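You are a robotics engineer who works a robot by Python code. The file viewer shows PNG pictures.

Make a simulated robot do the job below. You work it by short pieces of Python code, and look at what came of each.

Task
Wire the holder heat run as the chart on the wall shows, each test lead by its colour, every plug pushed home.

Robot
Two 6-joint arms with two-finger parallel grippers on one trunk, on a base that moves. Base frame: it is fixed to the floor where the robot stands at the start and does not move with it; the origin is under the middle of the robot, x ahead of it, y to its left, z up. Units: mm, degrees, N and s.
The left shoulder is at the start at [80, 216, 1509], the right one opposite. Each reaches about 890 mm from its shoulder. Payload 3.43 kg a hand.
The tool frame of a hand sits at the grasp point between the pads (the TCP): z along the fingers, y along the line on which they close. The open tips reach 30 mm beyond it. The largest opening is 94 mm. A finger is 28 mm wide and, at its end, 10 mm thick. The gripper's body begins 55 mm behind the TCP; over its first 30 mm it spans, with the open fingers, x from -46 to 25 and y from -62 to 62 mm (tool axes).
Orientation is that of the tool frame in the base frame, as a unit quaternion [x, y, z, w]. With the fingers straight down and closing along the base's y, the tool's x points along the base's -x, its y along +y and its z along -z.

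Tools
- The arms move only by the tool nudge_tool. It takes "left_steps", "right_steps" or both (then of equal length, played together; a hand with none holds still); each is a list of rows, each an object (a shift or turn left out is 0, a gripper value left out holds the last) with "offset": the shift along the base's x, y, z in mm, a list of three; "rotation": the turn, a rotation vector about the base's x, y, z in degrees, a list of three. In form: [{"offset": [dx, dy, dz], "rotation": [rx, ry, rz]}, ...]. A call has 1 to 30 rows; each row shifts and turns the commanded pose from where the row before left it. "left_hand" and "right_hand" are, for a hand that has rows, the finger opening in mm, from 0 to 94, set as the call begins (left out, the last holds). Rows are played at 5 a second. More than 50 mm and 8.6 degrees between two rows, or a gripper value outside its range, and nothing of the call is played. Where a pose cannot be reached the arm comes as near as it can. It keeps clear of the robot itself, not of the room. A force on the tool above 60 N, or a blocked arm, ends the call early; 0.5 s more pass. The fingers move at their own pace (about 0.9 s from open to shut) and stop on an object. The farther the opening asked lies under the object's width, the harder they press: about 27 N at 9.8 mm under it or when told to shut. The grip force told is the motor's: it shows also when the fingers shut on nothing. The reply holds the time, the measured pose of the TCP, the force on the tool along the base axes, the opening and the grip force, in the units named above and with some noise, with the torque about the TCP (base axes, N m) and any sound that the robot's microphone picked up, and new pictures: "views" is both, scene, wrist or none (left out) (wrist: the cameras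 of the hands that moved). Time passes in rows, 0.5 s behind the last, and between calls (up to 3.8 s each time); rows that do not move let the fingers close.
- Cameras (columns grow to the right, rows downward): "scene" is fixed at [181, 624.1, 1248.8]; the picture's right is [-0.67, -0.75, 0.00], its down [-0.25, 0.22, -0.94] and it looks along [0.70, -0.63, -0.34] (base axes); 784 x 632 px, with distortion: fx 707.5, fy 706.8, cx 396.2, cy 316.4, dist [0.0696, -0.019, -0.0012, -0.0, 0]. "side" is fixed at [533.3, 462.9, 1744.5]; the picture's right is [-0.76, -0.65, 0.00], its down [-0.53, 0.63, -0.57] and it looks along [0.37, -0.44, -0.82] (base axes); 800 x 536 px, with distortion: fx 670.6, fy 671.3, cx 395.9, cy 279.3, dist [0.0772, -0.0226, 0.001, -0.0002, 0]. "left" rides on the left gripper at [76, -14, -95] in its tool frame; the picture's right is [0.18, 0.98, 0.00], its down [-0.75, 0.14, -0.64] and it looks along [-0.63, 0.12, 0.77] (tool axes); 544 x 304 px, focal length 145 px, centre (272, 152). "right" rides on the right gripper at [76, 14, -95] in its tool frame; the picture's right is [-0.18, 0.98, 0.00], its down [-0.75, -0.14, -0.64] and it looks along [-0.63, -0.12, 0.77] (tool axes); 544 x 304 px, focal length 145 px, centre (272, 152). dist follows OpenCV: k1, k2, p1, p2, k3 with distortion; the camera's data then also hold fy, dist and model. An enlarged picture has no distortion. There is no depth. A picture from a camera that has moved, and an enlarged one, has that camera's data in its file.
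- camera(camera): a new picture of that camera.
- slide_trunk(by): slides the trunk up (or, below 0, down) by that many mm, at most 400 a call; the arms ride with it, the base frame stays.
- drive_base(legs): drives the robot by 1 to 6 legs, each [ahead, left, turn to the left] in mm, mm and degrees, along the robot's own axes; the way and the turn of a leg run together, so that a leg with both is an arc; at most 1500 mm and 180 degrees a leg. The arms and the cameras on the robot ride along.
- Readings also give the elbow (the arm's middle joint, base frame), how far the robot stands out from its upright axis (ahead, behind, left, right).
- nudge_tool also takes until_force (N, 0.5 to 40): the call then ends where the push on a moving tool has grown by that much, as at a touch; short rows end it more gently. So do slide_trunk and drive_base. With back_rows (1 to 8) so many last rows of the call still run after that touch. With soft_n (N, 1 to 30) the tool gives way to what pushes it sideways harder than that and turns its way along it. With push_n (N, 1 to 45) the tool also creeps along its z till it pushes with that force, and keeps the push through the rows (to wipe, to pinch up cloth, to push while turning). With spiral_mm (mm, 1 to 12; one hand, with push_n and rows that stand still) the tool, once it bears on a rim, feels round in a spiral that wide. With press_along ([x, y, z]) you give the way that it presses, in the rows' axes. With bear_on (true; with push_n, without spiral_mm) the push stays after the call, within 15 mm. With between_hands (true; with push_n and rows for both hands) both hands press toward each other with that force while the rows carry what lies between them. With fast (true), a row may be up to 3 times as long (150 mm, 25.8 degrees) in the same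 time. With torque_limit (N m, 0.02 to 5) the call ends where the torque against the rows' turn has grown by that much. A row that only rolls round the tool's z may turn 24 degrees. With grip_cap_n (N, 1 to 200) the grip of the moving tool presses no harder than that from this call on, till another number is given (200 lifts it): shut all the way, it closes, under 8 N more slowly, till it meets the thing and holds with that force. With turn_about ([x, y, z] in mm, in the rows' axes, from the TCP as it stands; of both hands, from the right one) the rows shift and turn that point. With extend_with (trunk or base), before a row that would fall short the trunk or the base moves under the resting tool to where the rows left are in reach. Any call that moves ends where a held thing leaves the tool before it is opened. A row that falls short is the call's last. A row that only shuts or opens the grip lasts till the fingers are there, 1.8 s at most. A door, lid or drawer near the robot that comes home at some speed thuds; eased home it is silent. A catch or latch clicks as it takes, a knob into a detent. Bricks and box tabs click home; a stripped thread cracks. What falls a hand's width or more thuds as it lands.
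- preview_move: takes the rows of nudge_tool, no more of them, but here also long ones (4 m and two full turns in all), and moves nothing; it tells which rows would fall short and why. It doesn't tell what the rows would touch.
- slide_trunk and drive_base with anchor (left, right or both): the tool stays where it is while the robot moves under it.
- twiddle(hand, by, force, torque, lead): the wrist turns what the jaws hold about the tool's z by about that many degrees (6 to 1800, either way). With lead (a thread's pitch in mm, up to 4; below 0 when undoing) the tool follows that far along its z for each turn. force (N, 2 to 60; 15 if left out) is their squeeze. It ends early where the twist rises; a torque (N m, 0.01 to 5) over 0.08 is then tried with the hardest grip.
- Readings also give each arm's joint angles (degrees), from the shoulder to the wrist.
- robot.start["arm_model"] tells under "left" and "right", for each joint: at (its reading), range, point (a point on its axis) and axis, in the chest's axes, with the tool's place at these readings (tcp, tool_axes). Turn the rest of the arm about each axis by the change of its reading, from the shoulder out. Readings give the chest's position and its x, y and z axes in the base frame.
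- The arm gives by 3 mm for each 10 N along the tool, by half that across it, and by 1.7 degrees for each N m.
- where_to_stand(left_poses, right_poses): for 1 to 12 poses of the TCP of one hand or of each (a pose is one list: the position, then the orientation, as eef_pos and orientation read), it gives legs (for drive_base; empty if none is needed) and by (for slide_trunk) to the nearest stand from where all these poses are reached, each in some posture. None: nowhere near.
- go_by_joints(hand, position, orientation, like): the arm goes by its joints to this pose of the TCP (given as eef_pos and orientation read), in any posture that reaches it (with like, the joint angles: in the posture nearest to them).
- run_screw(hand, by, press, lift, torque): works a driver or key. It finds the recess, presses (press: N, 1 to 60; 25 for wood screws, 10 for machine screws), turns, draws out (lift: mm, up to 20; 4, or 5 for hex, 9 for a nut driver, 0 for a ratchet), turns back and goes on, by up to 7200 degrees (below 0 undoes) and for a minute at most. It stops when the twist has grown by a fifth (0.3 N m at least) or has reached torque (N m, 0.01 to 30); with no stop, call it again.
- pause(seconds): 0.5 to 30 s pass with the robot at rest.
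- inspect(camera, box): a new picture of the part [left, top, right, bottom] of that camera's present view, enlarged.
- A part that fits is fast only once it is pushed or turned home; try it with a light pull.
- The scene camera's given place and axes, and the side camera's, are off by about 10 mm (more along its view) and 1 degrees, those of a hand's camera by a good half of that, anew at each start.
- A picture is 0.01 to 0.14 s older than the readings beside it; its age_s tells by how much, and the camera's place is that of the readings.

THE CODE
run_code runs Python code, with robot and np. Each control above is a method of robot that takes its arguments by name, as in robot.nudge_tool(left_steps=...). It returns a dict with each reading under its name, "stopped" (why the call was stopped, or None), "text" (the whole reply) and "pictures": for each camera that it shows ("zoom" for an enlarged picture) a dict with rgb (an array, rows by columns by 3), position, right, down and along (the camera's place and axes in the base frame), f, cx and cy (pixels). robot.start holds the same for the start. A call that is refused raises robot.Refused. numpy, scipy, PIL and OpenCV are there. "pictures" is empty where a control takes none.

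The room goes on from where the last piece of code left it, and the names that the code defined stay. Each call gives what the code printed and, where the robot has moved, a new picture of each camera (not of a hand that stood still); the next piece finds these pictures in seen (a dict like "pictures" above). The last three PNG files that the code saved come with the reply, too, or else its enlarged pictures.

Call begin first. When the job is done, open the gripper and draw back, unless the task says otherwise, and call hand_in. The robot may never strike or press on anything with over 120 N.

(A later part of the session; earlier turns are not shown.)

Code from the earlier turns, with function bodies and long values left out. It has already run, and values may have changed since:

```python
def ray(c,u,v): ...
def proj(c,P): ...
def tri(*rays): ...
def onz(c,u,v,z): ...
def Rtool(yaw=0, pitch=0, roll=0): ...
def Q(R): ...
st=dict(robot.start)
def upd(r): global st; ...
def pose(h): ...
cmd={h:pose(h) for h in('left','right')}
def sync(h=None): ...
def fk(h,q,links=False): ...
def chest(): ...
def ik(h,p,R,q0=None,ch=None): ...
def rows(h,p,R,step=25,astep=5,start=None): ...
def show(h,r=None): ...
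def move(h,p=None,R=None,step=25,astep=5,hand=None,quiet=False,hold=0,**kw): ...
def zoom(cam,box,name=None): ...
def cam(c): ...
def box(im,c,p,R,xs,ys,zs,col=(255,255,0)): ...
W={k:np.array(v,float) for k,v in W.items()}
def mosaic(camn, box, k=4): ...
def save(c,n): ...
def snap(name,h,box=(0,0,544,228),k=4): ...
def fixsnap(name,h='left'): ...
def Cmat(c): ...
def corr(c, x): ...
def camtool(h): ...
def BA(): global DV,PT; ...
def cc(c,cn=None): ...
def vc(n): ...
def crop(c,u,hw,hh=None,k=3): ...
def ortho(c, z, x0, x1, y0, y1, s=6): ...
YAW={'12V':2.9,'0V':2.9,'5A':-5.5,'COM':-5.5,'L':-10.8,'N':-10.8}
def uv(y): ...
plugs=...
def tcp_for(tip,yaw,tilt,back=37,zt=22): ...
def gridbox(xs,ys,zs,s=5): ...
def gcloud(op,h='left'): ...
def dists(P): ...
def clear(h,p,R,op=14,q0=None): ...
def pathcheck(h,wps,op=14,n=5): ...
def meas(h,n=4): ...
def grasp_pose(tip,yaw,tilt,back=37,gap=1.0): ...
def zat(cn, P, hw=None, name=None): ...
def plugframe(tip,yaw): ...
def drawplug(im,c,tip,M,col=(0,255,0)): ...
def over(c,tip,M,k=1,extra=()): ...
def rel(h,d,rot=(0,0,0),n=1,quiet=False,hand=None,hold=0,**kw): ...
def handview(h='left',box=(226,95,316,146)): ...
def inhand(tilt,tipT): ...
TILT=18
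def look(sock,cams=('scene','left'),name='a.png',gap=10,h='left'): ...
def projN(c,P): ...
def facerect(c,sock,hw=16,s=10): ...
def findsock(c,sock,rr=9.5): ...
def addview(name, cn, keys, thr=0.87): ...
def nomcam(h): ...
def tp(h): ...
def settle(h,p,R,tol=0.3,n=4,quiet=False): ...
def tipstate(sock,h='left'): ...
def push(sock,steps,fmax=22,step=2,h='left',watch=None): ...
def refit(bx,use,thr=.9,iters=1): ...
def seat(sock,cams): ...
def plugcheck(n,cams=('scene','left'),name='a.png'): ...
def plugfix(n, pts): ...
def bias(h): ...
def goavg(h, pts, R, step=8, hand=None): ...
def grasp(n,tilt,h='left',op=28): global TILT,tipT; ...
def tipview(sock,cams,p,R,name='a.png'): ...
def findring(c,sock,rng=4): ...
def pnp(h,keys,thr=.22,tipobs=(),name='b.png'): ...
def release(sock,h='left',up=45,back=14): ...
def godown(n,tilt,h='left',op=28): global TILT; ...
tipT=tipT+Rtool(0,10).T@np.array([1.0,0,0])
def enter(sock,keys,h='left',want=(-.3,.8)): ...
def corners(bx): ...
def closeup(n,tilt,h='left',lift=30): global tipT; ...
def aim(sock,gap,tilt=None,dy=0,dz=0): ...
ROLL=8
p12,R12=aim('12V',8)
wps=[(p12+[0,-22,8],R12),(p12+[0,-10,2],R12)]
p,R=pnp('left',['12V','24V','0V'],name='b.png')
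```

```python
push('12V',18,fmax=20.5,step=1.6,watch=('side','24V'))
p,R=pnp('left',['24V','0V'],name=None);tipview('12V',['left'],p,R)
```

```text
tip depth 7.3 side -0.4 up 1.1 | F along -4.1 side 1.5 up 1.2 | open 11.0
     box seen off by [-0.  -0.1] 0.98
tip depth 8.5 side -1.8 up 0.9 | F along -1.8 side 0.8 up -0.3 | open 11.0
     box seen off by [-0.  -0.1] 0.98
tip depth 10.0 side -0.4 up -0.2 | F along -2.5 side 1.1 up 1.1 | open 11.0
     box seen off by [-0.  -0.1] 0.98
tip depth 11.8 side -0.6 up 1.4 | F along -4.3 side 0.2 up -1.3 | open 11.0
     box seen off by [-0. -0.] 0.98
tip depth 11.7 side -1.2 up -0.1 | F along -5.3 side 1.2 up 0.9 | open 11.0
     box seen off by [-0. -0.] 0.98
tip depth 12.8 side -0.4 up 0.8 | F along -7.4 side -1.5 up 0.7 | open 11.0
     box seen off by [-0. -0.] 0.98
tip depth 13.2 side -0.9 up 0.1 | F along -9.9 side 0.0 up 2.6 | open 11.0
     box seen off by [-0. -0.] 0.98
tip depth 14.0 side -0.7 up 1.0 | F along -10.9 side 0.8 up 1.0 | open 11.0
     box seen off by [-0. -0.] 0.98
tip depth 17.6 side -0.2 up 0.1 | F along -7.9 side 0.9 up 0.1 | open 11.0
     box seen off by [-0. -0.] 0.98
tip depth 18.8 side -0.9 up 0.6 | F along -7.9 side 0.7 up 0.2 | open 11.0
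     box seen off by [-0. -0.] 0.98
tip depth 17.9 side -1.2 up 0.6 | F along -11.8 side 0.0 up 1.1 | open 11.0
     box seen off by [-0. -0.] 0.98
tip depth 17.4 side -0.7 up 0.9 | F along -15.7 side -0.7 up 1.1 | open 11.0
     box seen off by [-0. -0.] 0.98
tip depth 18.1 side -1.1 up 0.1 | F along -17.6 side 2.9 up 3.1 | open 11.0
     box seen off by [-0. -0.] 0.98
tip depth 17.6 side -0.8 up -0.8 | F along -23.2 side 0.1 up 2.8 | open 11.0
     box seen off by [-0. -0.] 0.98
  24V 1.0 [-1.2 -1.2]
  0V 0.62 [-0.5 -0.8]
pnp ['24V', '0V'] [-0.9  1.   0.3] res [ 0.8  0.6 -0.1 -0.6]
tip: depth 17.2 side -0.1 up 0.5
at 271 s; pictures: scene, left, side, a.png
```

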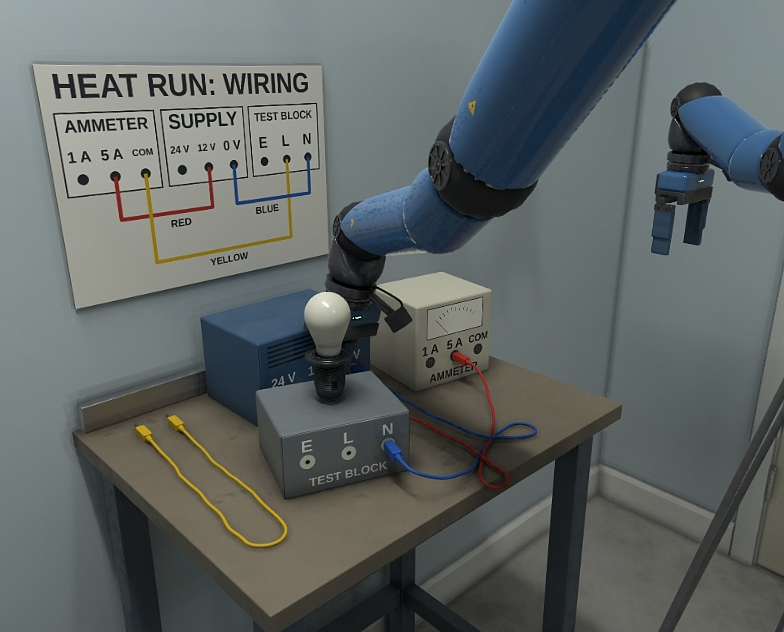

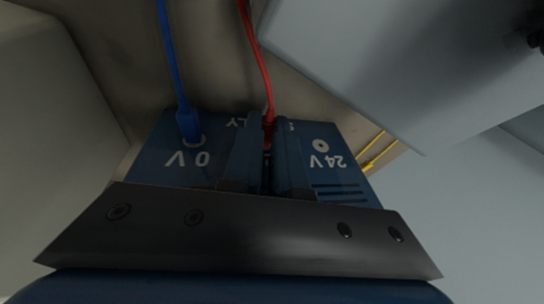

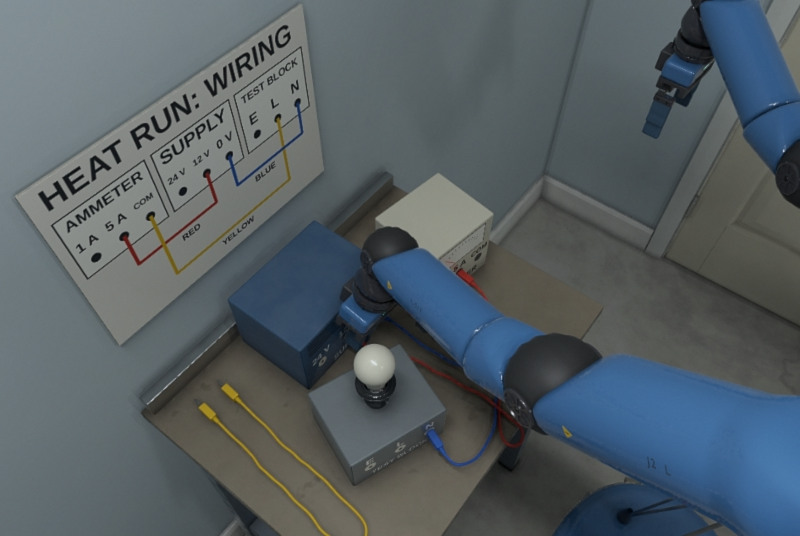

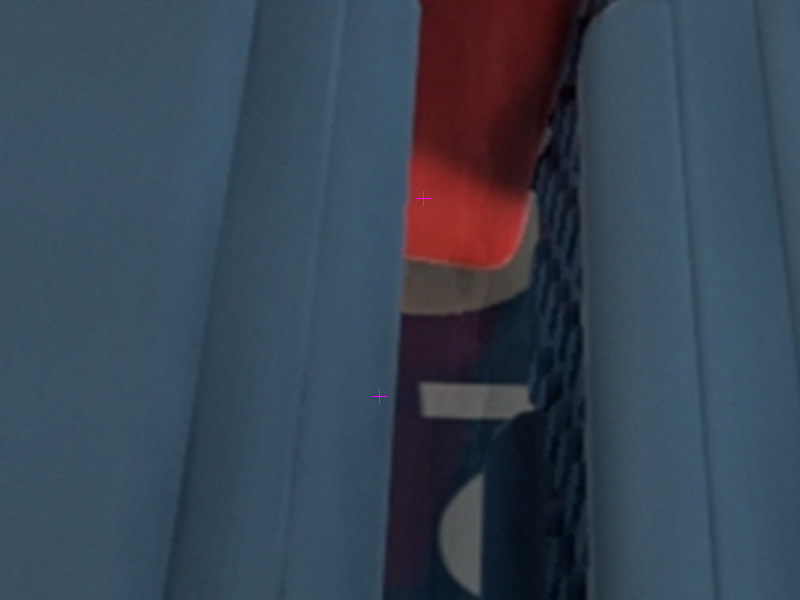

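```python
def release(sock,h='left',up=50):
    a=uv(YAW[sock])
    for i in range(5):
        f=-(np.array(st[h+'_force'])@a)
        if f<4: break
        rel(h,-a*min(4,f*.3),n=3,hold=2,quiet=True);tipstate(sock,h)
    rel(h,[0,0,0],hand=24,hold=3);rel(h,-cmd[h][1][:,2]*up-a*3,n=7)
    cmd[h]=((tp(h)[0]+pose(h)[0])/2,cmd[h][1])
release('12V');ROLL=0
move('left',[880,45,925],Rtool(3,10),step=12)
save(np.vstack([seat('12V',['side','left']),seat('0V',['side','left'])]),'a.png')
```

```text
tip depth 18.1 side -1.3 up 0.5 | F along -14.5 side -1.3 up -1.4 | open 11.0
tip depth 17.6 side -0.6 up -0.3 | F along -5.0 side 0.5 up -3.1 | open 11.0
tip depth 17.8 side -1.5 up 0.5 | F along -4.9 side 0.7 up -1.1 | open 11.0
tip depth 17.0 side -0.9 up 1.3 | F along -0.5 side -1.0 up -5.2 | open 11.0
left t 277.6 p [926.8  91.7 830.3] z [ 19.6  14.7 -97. ] F [0.5, 0.3, 0.2] T [0.01, 0.01, -0.02] open 23.8 grip 0.0 q [-16.3, 35.1, 0.0, 40.9, -12.3, -68.0, 22.8] 
    ["left joints allow a turn about the tool's z of: [190.0, -150.0]"]
left t 279.4 p [913.3  82.3 880.4] z [ 19.6  14.7 -97. ] F [0.1, 0.1, -0.1] T [-0.03, -0.03, 0.01] open 23.8 grip 0.0 q [-17.4, 29.6, 0.0, 59.4, -11.7, -80.9, 21.2] 
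    ["left joints allow a turn about the tool's z of: [190.0, -150.0]"]
left t 281.1 p [882.2  44.5 925.9] z [ 16.9   1.4 -98.5] F [-0.1, -0.6, 0.8] T [-0.02, -0.04, 0.0] open 23.8 grip 0.1 q [-19.5, 25.0, 0.0, 75.7, -4.0, -91.8, 22.5] 
    ["left joints allow a turn about the tool's z of: [190.0, -150.0]"]
at 281 s; pictures: scene, left, side, a.png
```

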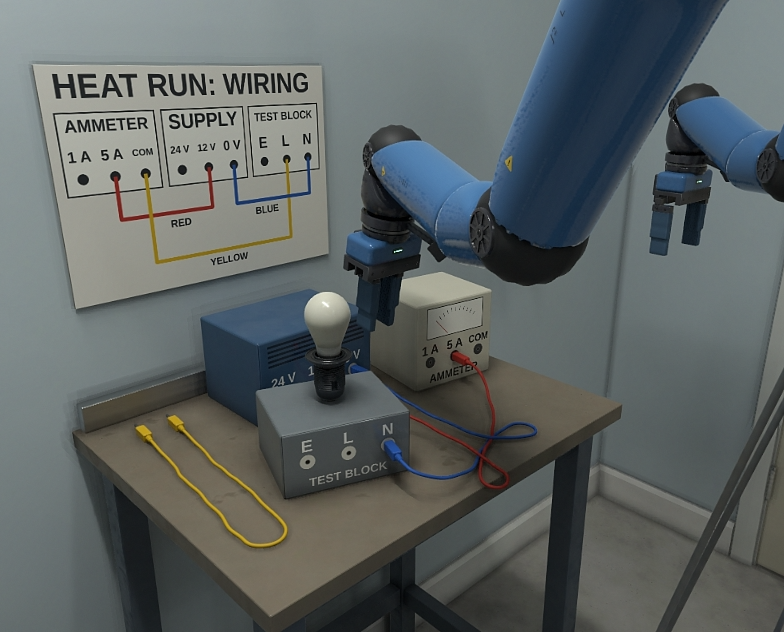

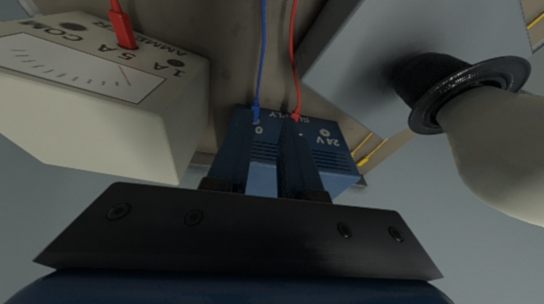

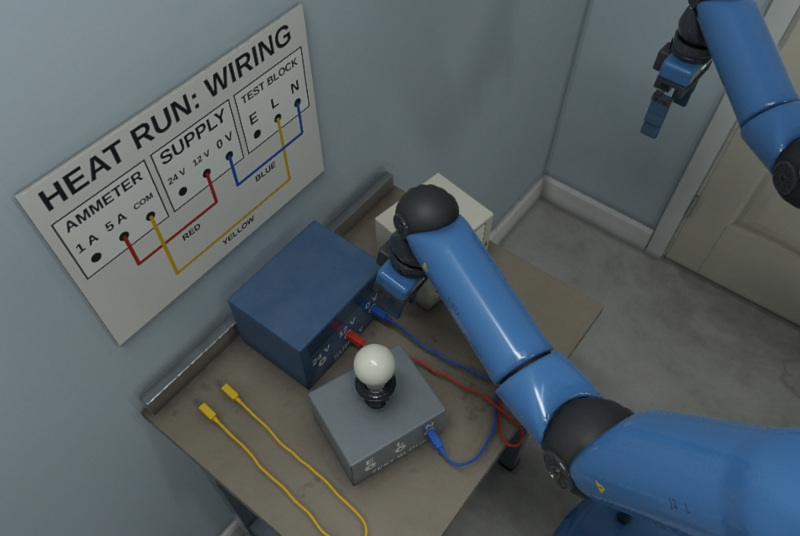

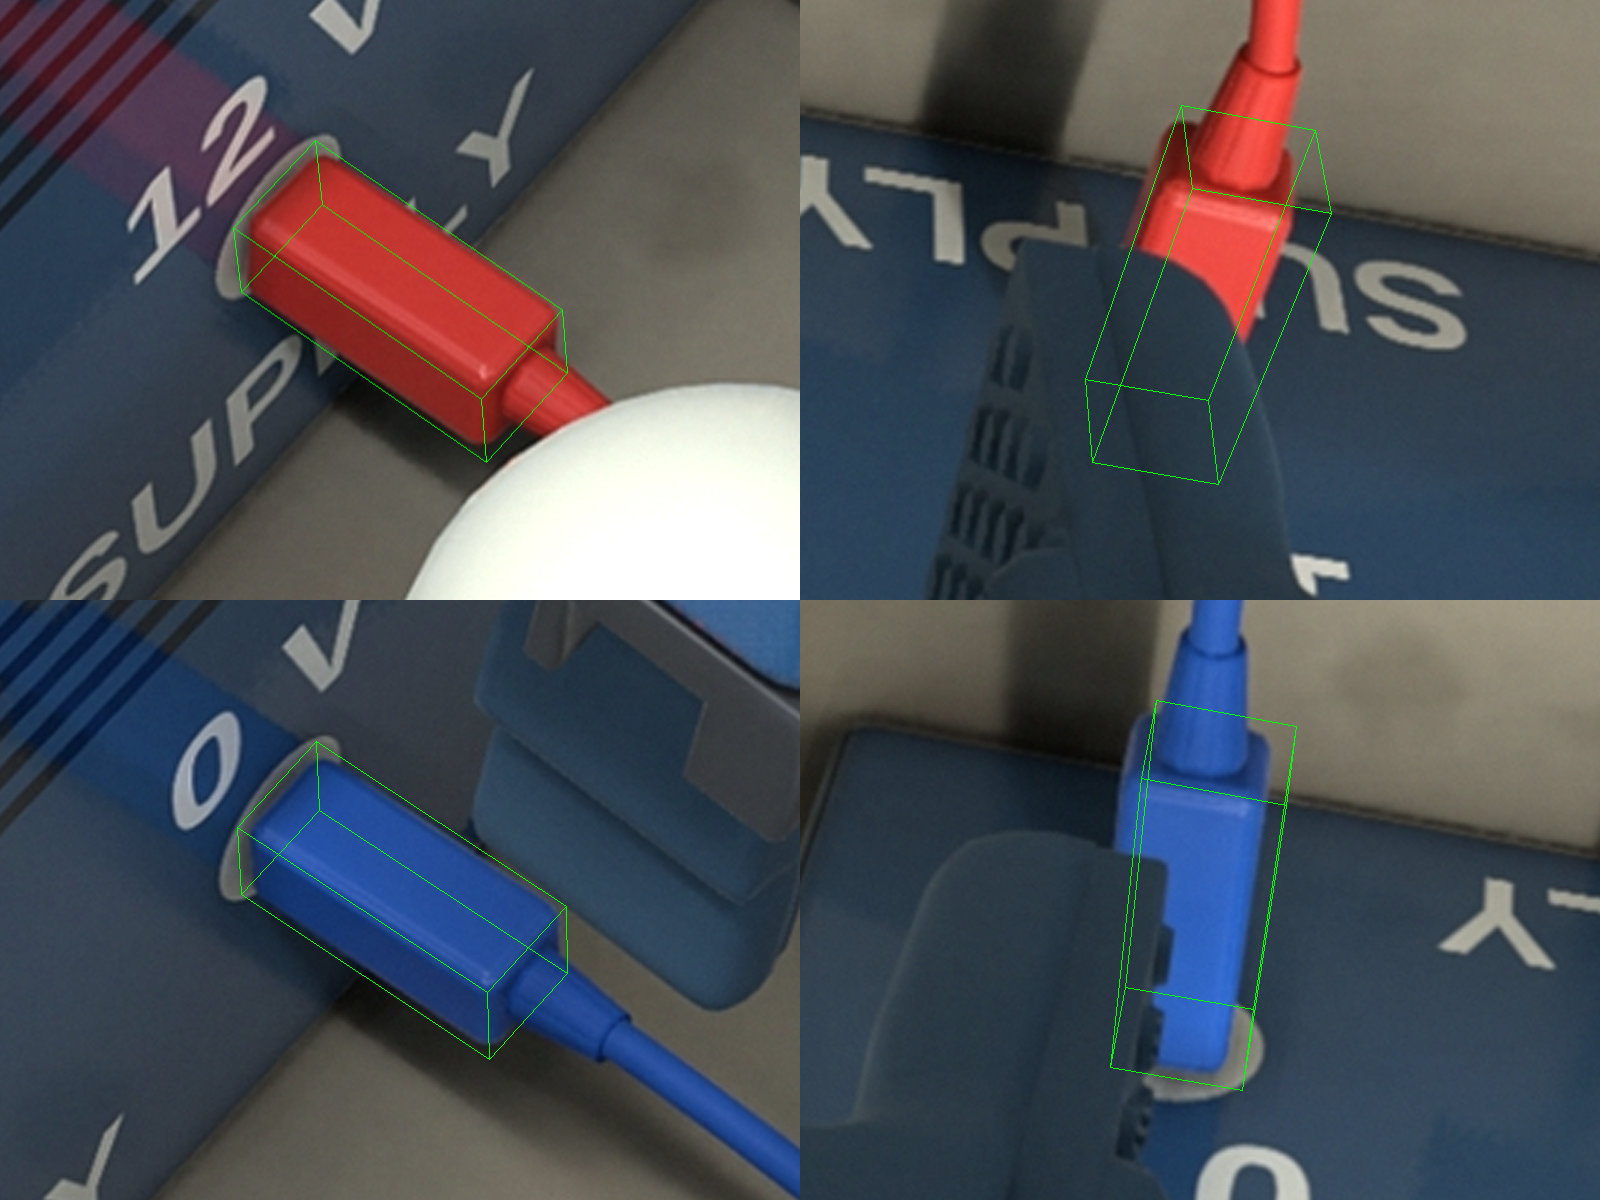

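```python
wps=[([800,10,935],Rtool(0,15)),([715,90,925],Rtool(0,18)),([720,290,915],Rtool(0,18)),([800,330,900],Rtool(0,18))];pathcheck('left',wps,24)
for w in wps: move('left',*w,quiet=True)
print(onz(cc(cam('left'),'left'),272,5,0))
r=upd(robot.drive_base(legs=[[80,0,0]],until_force=10));print(r['stopped'],st['chest position'],st['robot x, y, heading'])
show('left');show('right')
```

```text
[800  10 935] {'fing': ('block', 53.6), 'fing2': ('block', 53.6), 'body': ('bulb', 49.9), 'cam': ('bulb', 98.8), 'arm': ('bulb', 106), 'ik': 0, 'q5': -94}
[715  90 925] {'fing': ('block', 54.6), 'fing2': ('block', 54.6), 'body': ('bulb', 61.2), 'cam': ('bulb', 148.1), 'arm': ('bulb', 141), 'ik': 0, 'q5': -95}
[720 290 915] {'fing': ('block', 52.8), 'fing2': ('block', 52.8), 'body': ('bulb', 52.9), 'cam': ('bulb', 154.0), 'arm': ('bulb', 133), 'ik': 0, 'q5': -91}
[800 330 900] {'fing': ('block', 46.1), 'fing2': ('block', 46.1), 'body': ('bulb', 79.0), 'cam': ('block', 131.1), 'arm': ('bulb', 130), 'ik': 0, 'q5': -89}
[924.2 308.2   0. ]
None [368.1, -1.2, 1418.6] [367.6, -1.7, -0.7]
left t 289.8 p [879.5 325.8 902.6] z [ 30.8   0.1 -95.1] F [0.4, 0.0, 0.9] T [0.0, 0.03, 0.0] open 23.8 grip 0.0 q [17.8, 4.6, 0.0, 98.7, 5.4, -86.1, -16.7] 
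right t 289.8 p [ 849.4 -537.1  957.2] z [  -0.2    0.2 -100. ] F [-0.5, 0.3, 0.2] T [0.01, -0.03, -0.01] open 94.1 grip 0.1 q [37.9, 27.1, 0.0, 78.4, 0.0, -105.5, -37.9]
at 290 s; pictures: scene, right, left, side
```

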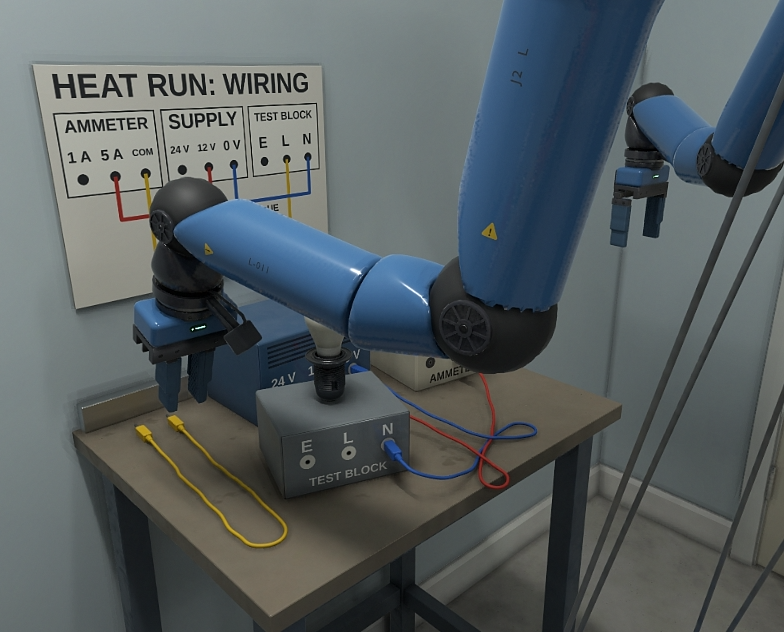

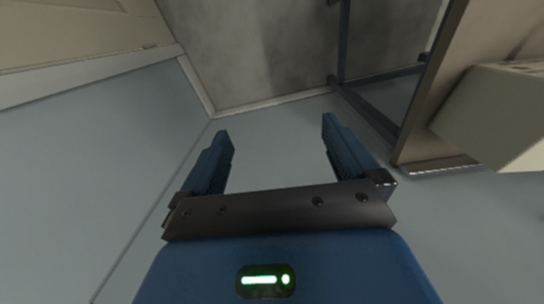

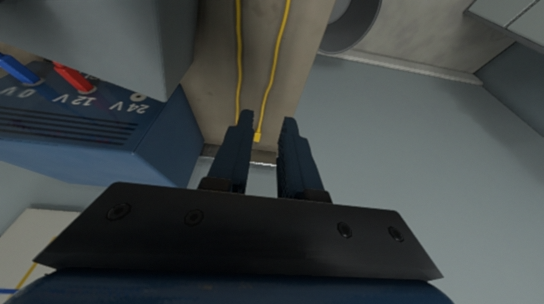

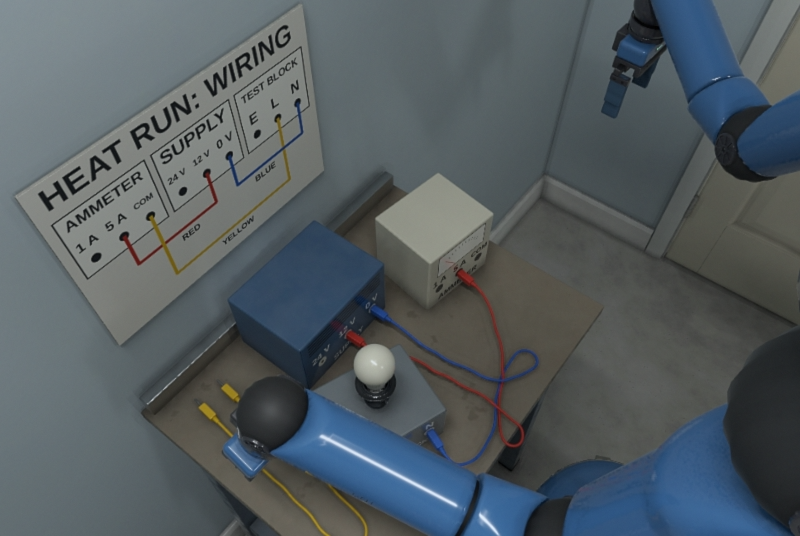

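```python
r=upd(robot.slide_trunk(by=-45,anchor='left'));print(st['chest position'])
cmd['left']=((tp('left')[0]+pose('left')[0])/2,tp('left')[1]);sync('right')
plugs['y2']=(np.array([1063.6,278.8,765.7]),-1.6);plugs['y1']=(np.array([1065.1,322.4,765.7]),-1.6)
plugcheck('y2',cams=('scene','side'))
for n in('y2','y1'):
    pg,Rg=grasp_pose(*plugs[n],18);print(n,clear('left',pg,Rg,28),ik('left',pg,Rg)[0])
```

```text
[368.6, -1.9, 1375.1]
y2 {'fing': ('table', 0.8), 'fing2': ('supply', 51.5), 'body': ('supply', 32.4), 'cam': ('block', 21.0), 'arm': ('bulb', 16), 'ik': 0.0, 'q5': -64} [  8.2  27.5   0.   54.3   3.2 -64.  -10.3]
y1 {'fing': ('table', 0.8), 'fing2': ('wall', 72.6), 'body': ('wall', 70.5), 'cam': ('block', 62.5), 'arm': ('bulb', 47), 'ik': 0.0, 'q5': -63} [ 13.   29.6   0.   50.7   4.9 -62.9 -15.7]
at 291 s; pictures: scene, right, side, a.png
```

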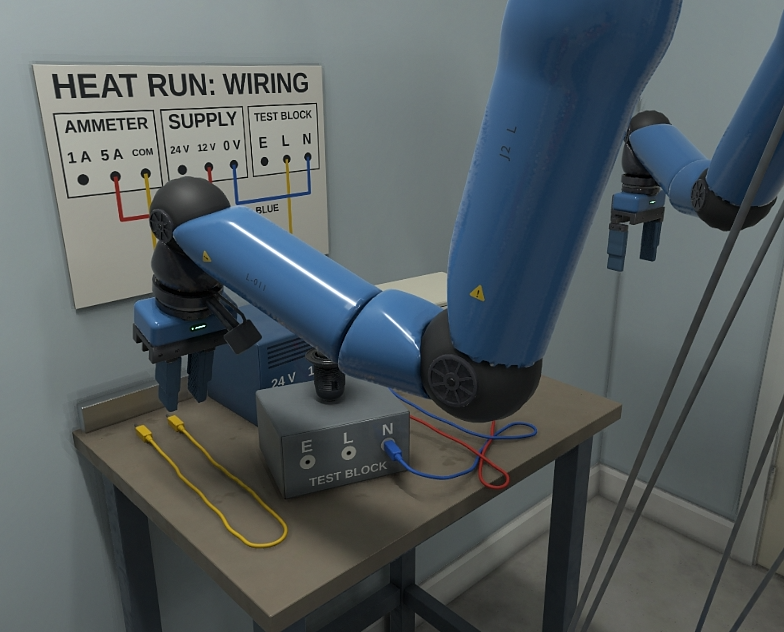

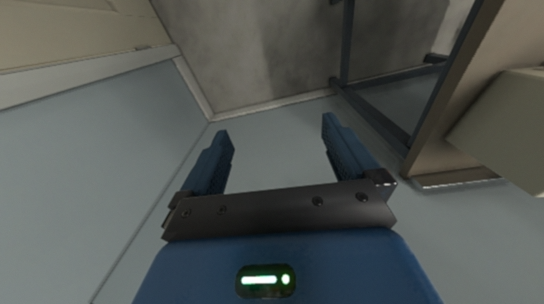

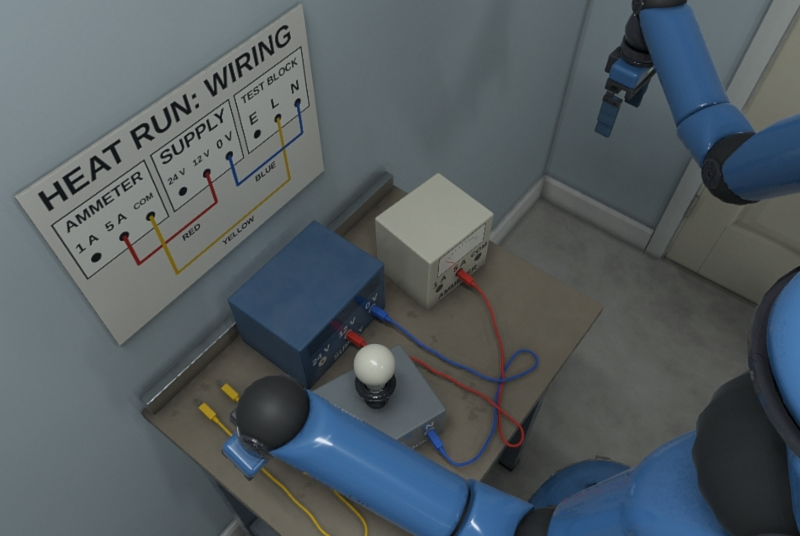

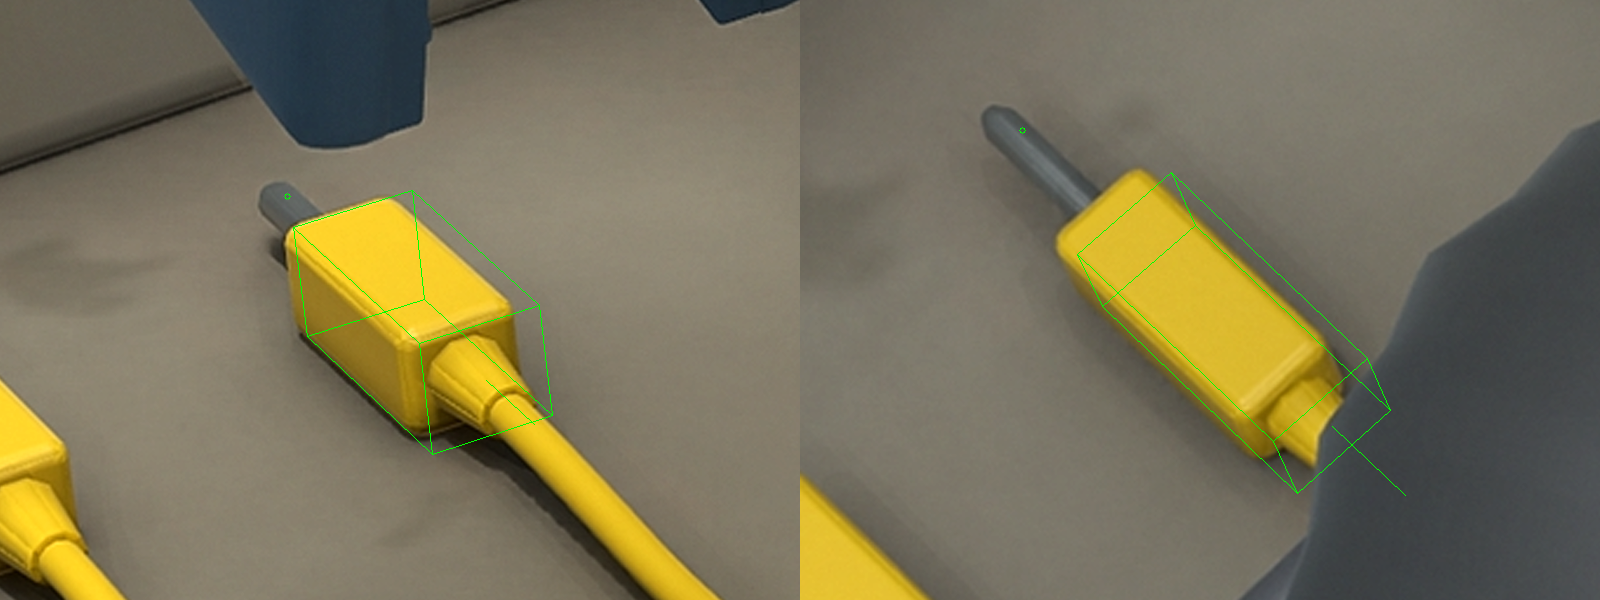

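```python
plugs['y2']=(np.array([1067.6,279.2,765.7]),-1.6)
pg,Rg=grasp_pose(*plugs['y2'],13)
wps=[([990,295,870],Rg),(pg+[0,0,30],Rg)];pathcheck('left',wps+[(pg,Rg)],28)
for w in wps: move('left',*w,hand=28,step=15)
plugcheck('y2',cams=('scene','left'))
```

```text
[990 295 870] {'fing': ('block', 67.4), 'fing2': ('block', 67.4), 'body': ('supply', 60.3), 'cam': ('bulb', 71.9), 'arm': ('bulb', 52), 'ik': 0, 'q5': -93}
[1024.3  280.4  823.3] {'fing': ('table', 30.9), 'fing2': ('supply', 51.4), 'body': ('supply', 32.0), 'cam': ('block', 38.7), 'arm': ('bulb', 34), 'ik': 0, 'q5': -83}
[1024.3  280.4  793.3] {'fing': ('table', 0.9), 'fing2': ('supply', 51.4), 'body': ('supply', 32.0), 'cam': ('block', 25.1), 'arm': ('bulb', 26), 'ik': 0, 'q5': -71}
left t 293.3 p [991.  295.8 869.4] z [ 22.6  -0.9 -97.4] F [-0.9, 0.6, -0.7] T [0.02, -0.03, -0.03] open 27.8 grip 0.0 q [10.0, 24.1, 0.0, 74.8, 2.6, -86.0, -11.0] 
    ["left joints allow a turn about the tool's z of: [160.0, -180.0]"]
left t 294.7 p [1024.6  280.   822.8] z [ 22.6  -0.9 -97.4] F [-0.3, 1.1, -0.7] T [-0.02, 0.0, -0.03] open 27.8 grip 0.1 q [7.8, 31.0, 0.0, 54.9, 2.2, -72.9, -9.3] 
    ["left joints allow a turn about the tool's z of: [160.0, -180.0]"]
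at 295 s; pictures: scene, left, side, a.png
```

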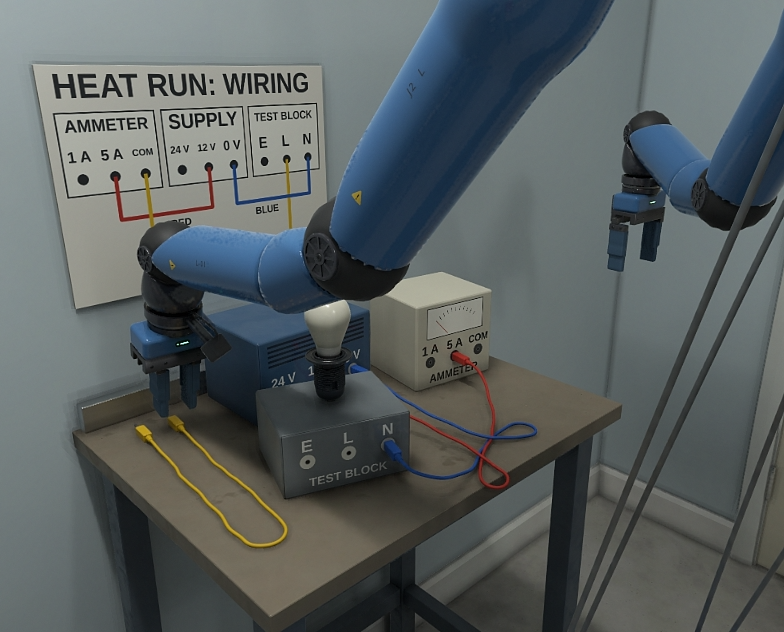

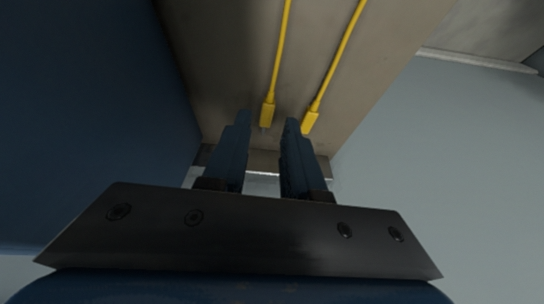

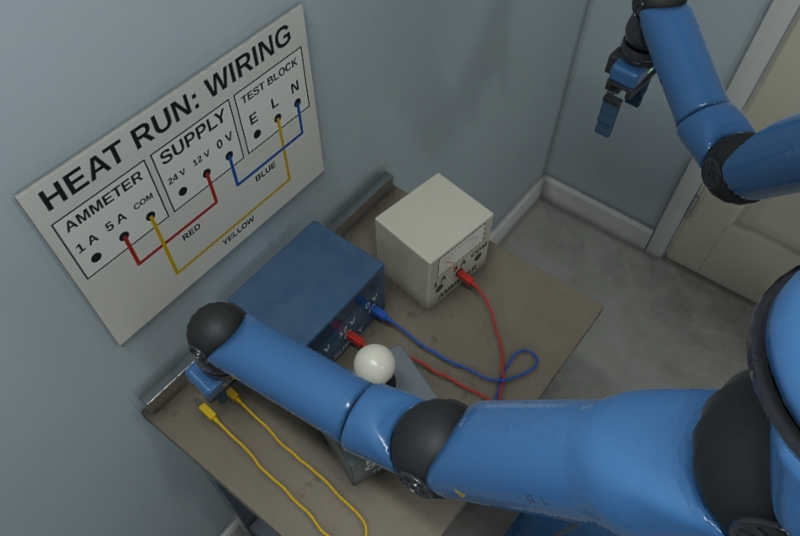

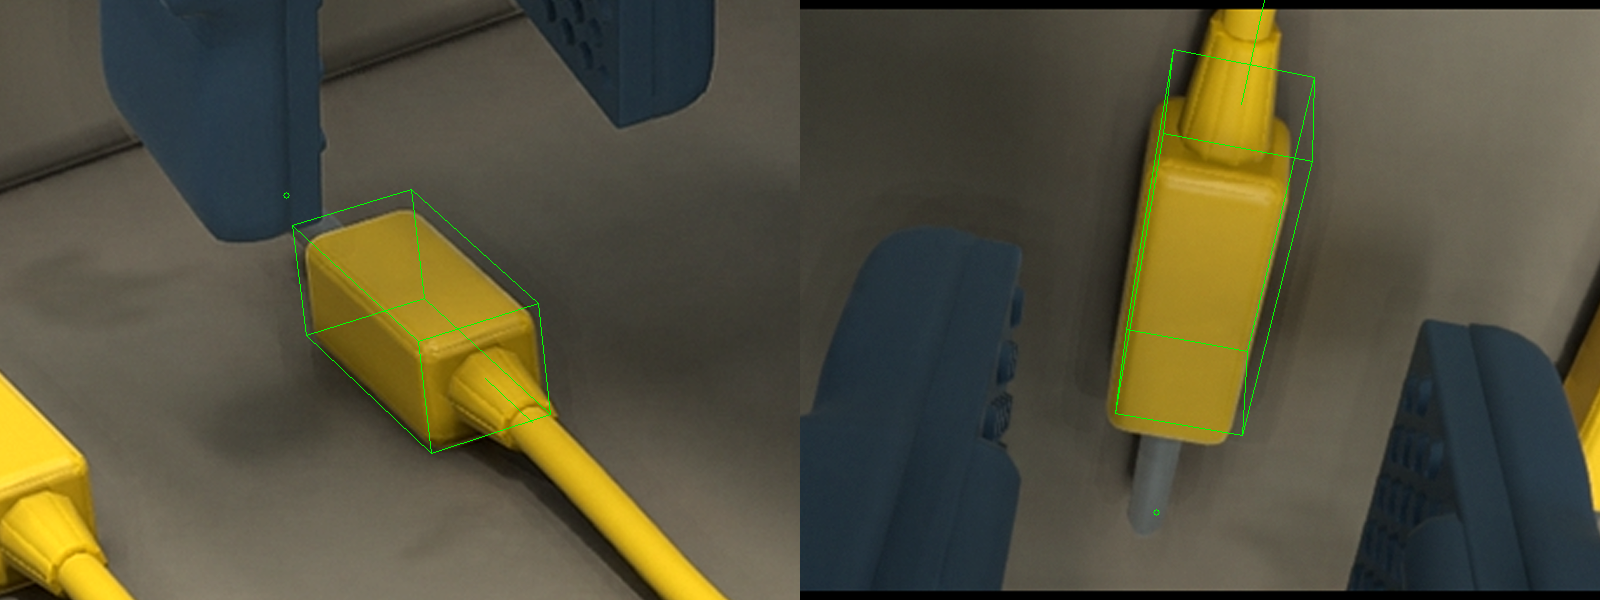

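```python
plugfix('y2',[None,((1143,533),(1246,25))])
plugs['y2']=(plugs['y2'][0]-np.array([.5,0,0]),-1.7)
godown('y2',13);closeup('y2',13,lift=35)
```

```text
[1071.   278.2  765.7] [1012.8  279.8  765.7] 58.3
(array([1071. ,  278.2,  765.7]), -1.6291139006299016)
bias [0.2 0.8 0.4] sd [0.4 0.7 0.8] rot [-0.1 -0.1  0.1]
left t 300.0 p [1027.6  278.5  792.4] z [ 22.1  -0.3 -97.5] F [0.3, -0.1, 1.2] T [-0.02, -0.03, 0.01] open 27.8 grip 0.1 q [7.5, 33.8, 0.0, 44.5, 1.9, -65.7, -9.2] STOP stopped in row 7 (left hand): the force on the tool changed by as much as was asked; the commanded pose now lies on the row's line, as far along as the tool got
    ["left joints allow a turn about the tool's z of: [160.0, -180.0]", "stopped in row 7 (left hand): the force on the tool changed by as much as was asked; the commanded pose now lies on the row's line, as far along as the tool got"]
touch at [1026.7  278.6  792.6] planned [1027.3  279.4  793.3] corner z 760.4
left t 301.9 p [1027.9  278.2  793.7] z [ 22.1  -0.3 -97.5] F [0.0, -0.2, 0.2] T [-0.01, 0.0, 0.0] open 10.9 grip 27.5 q [7.5, 33.8, 0.0, 44.8, 1.8, -66.0, -9.2] 
    ["left joints allow a turn about the tool's z of: [160.0, -180.0]"]
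tipT [-36.4   0.   36.5]
left t 303.2 p [1026.7  278.7  827.5] z [ 21.9  -0.3 -97.6] F [-0.4, -0.5, -0.1] T [0.01, 0.0, 0.0] open 10.9 grip 27.2 q [7.5, 31.5, 0.0, 55.0, 1.7, -74.0, -9.0] 
    ["left joints allow a turn about the tool's z of: [160.0, -180.0]"]
at 303 s; pictures: scene, left, side, a.png
```

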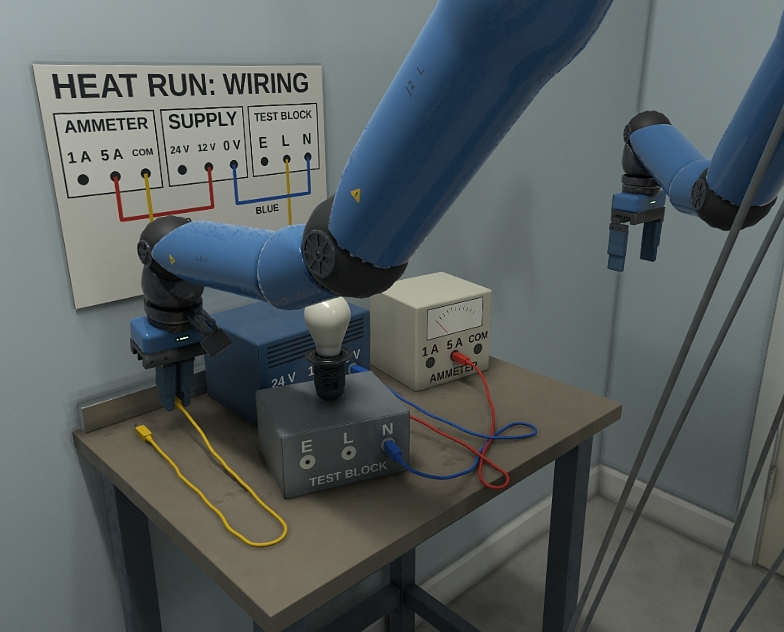

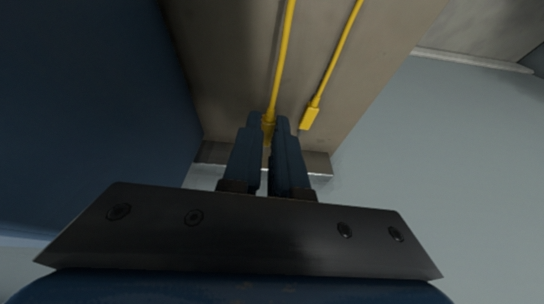

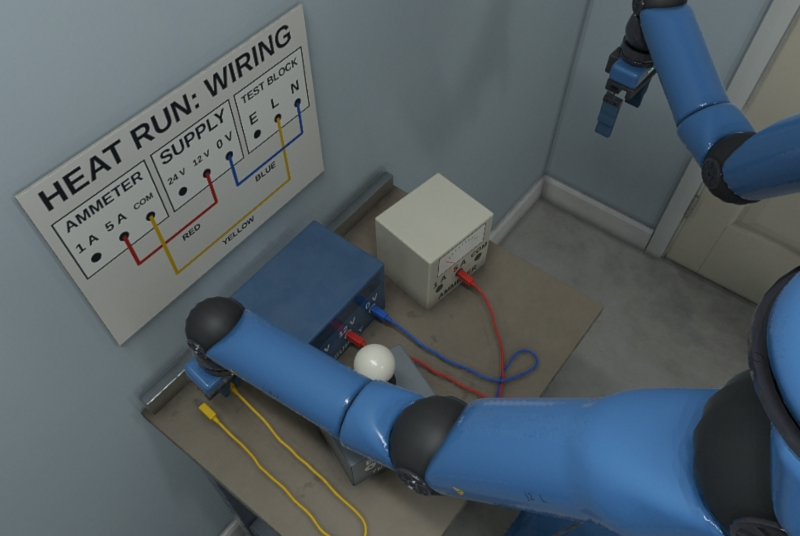

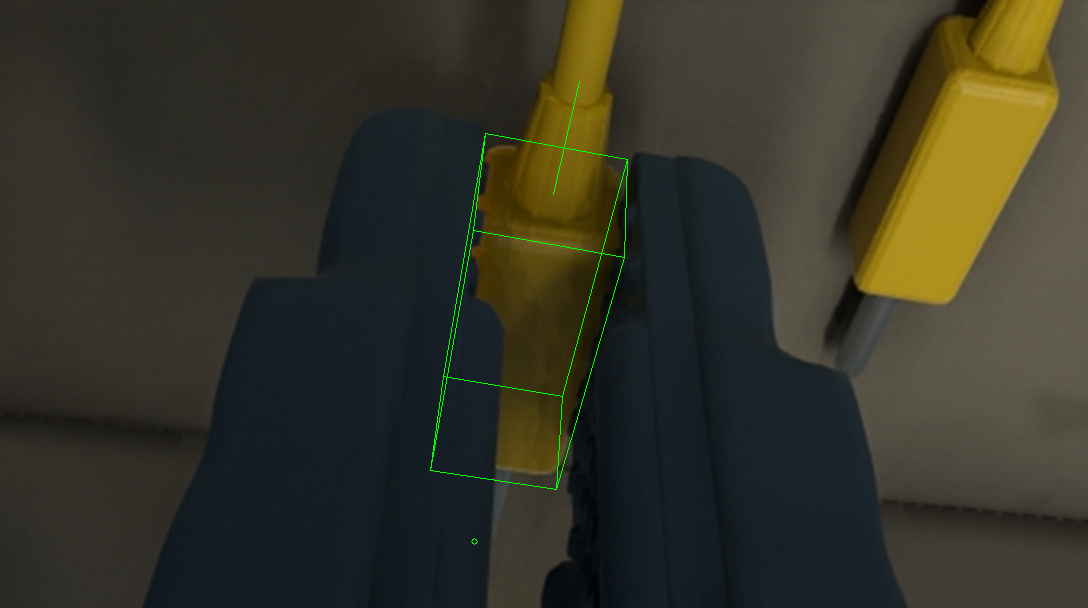

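```python
wps=[([990,300,900],Rtool(-2,22)),([900,310,960],Rtool(-2,30)),([780,310,960],Rtool(-5,30)),([705,280,930],Rtool(-12,26)),([695,225,870],Rtool(-17,16)),(aim('L',22)[0]+[0,0,4],aim('L',22)[1])];pathcheck('left',wps+[aim('L',-18)],11)
for w in wps[:4]: r=move('left',*w,step=14,astep=4)
```

```text
[990 300 900] {'fing': ('table', 49.9), 'fing2': ('supply', 62.5), 'body': ('supply', 37.4), 'cam': ('block', 51.8), 'arm': ('bulb', 38), 'ik': 0, 'q5': -83}
[900 310 960] {'fing': ('supply', 87.5), 'fing2': ('supply', 87.5), 'body': ('bulb', 67.5), 'cam': ('bulb', 73.6), 'arm': ('bulb', 71), 'ik': 0, 'q5': -90}
[780 310 960] {'fing': ('bulb', 89.1), 'fing2': ('bulb', 89.1), 'body': ('bulb', 65.1), 'cam': ('bulb', 87.8), 'arm': ('bulb', 129), 'ik': 0, 'q5': -93}
[705 280 930] {'fing': ('block', 82.9), 'fing2': ('block', 82.9), 'body': ('bulb', 88.1), 'cam': ('bulb', 156.2), 'arm': ('bulb', 179), 'ik': 0, 'q5': -93}
[695 225 870] {'fing': ('block', 54.2), 'fing2': ('block', 54.2), 'body': ('bulb', 82.5), 'cam': ('table', 153.6), 'arm': ('bulb', 127), 'ik': 0, 'q5': -90}
[700.2 207.3 835.8] {'fing': ('table', 43.4), 'fing2': ('block', 45.3), 'body': ('bulb', 68.6), 'cam': ('table', 125.4), 'arm': ('bulb', 95), 'ik': 0, 'q5': -88}
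[738.3 195.2 831.8] {'fing': ('block', 5.3), 'fing2': ('block', 5.3), 'body': ('bulb', 28.6), 'cam': ('block', 109.6), 'arm': ('bulb', 56), 'ik': 0, 'q5': -86}
left t 304.9 p [991.2 300.8 900.9] z [ 37.1  -1.4 -92.9] F [0.2, -1.2, 0.4] T [0.0, -0.01, -0.03] open 10.9 grip 26.9 q [11.3, 19.9, 0.0, 85.0, 4.9, -83.6, -12.5] 
    ["left joints allow a turn about the tool's z of: [160.0, -180.0]"]
left t 306.8 p [899.4 310.5 959.4] z [ 49.8  -1.6 -86.7] F [-0.8, 1.3, -0.1] T [0.04, -0.01, -0.03] open 10.9 grip 27.3 q [16.5, 4.5, 0.0, 114.4, 8.8, -90.2, -15.8] 
    ["left joints allow a turn about the tool's z of: [150.0, -180.0]"]
left t 309.1 p [782.5 310.1 960.8] z [ 49.6  -4.3 -86.8] F [-0.7, 0.4, 0.5] T [-0.01, -0.01, 0.02] open 10.9 grip 26.9 q [25.1, -12.1, 0.0, 132.3, 14.2, -93.5, -25.4] 
    ["left joints allow a turn about the tool's z of: [140.0, -190.0]"]
left t 310.4 p [732.5 289.2 942. ] z [ 45.6  -7.2 -88.7] F [0.1, 0.3, 0.2] T [0.04, -0.03, -0.01] open 10.9 grip 26.9 q [26.2, -20.7, 0.0, 136.0, 15.3, -92.1, -31.4] 
    ["left hand out of reach, approached as far as the arm can: row 5 (row 5: the arm would meet the robot's body; short by 8.0 mm and 1.0 degrees)", "left joints allow a turn about the tool's z of: [140.0, 0.0]"]
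at 310 s; pictures: scene, left, side
```

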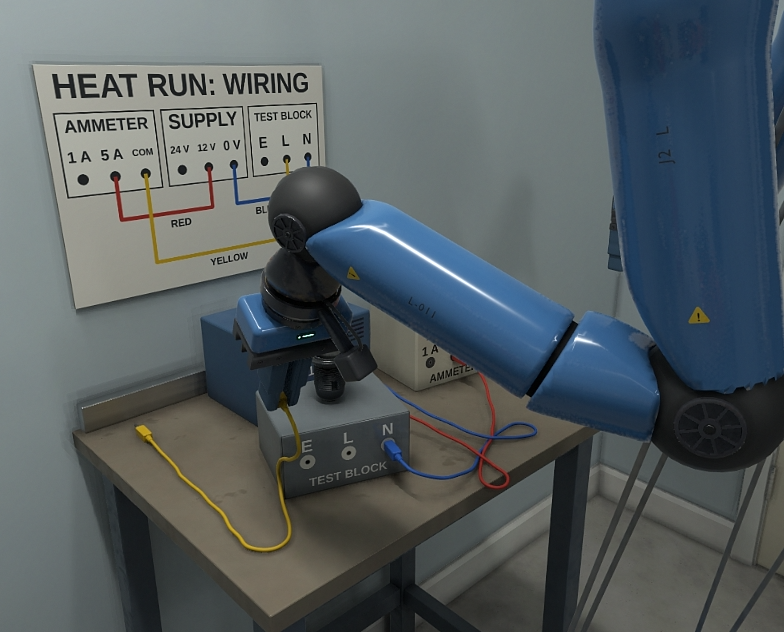

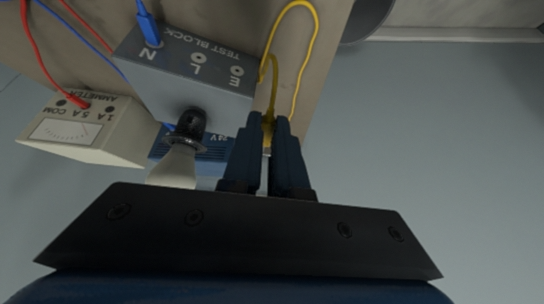

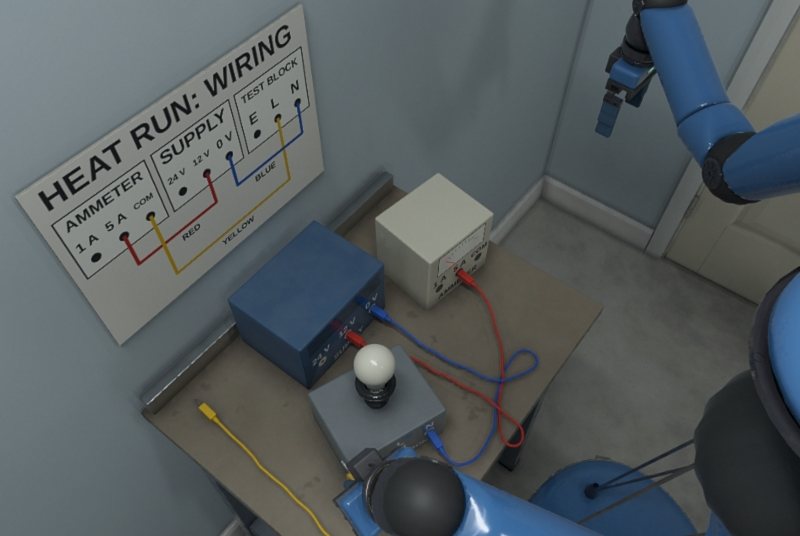

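```python
r=upd(robot.slide_trunk(by=70,anchor='left'));show('left',r);print(st['chest position'])
cmd['left']=((tp('left')[0]+pose('left')[0])/2,tp('left')[1]);sync('right')
def preview(h,wps):
    rs=[];s=cmd[h]
    for p,R in wps: rs+=rows(h,p,R,1000,100,start=s);s=(np.array(p,float),R)
    print(robot.preview_move(**{h+'_steps':rs})['text'])
wps=[([715,265,905],Rtool(-14,18)),([700,225,865],Rtool(-17,13)),(aim('L',20)[0]+[0,0,4],aim('L',20)[1])];preview('left',wps+[aim('L',-18)]);pathcheck('left',wps,11)
```

```text
left t 310.9 p [733.  290.2 942.4] z [ 45.6  -7.2 -88.7] F [0.1, -0.2, -0.5] T [-0.08, -0.02, 0.0] open 10.9 grip 26.8 q [26.2, -20.6, 0.0, 135.9, 15.3, -92.1, -31.3] 
    ['left hand out of reach, approached as far as the arm can: row 1']
[368.1, -2.1, 1373.8]
every row is in reach
[715 265 905] {'fing': ('block', 58.9), 'fing2': ('block', 58.9), 'body': ('bulb', 85.3), 'cam': ('bulb', 178.2), 'arm': ('bulb', 150), 'ik': 0, 'q5': -95}
[700 225 865] {'fing': ('block', 49.8), 'fing2': ('block', 49.8), 'body': ('bulb', 74.0), 'cam': ('table', 154.6), 'arm': ('bulb', 113), 'ik': 0, 'q5': -94}
[702.1 206.7 835.8] {'fing': ('block', 43.3), 'fing2': ('block', 43.3), 'body': ('bulb', 66.6), 'cam': ('table', 125.4), 'arm': ('bulb', 93), 'ik': 0, 'q5': -90}
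at 311 s; pictures: scene, side
```

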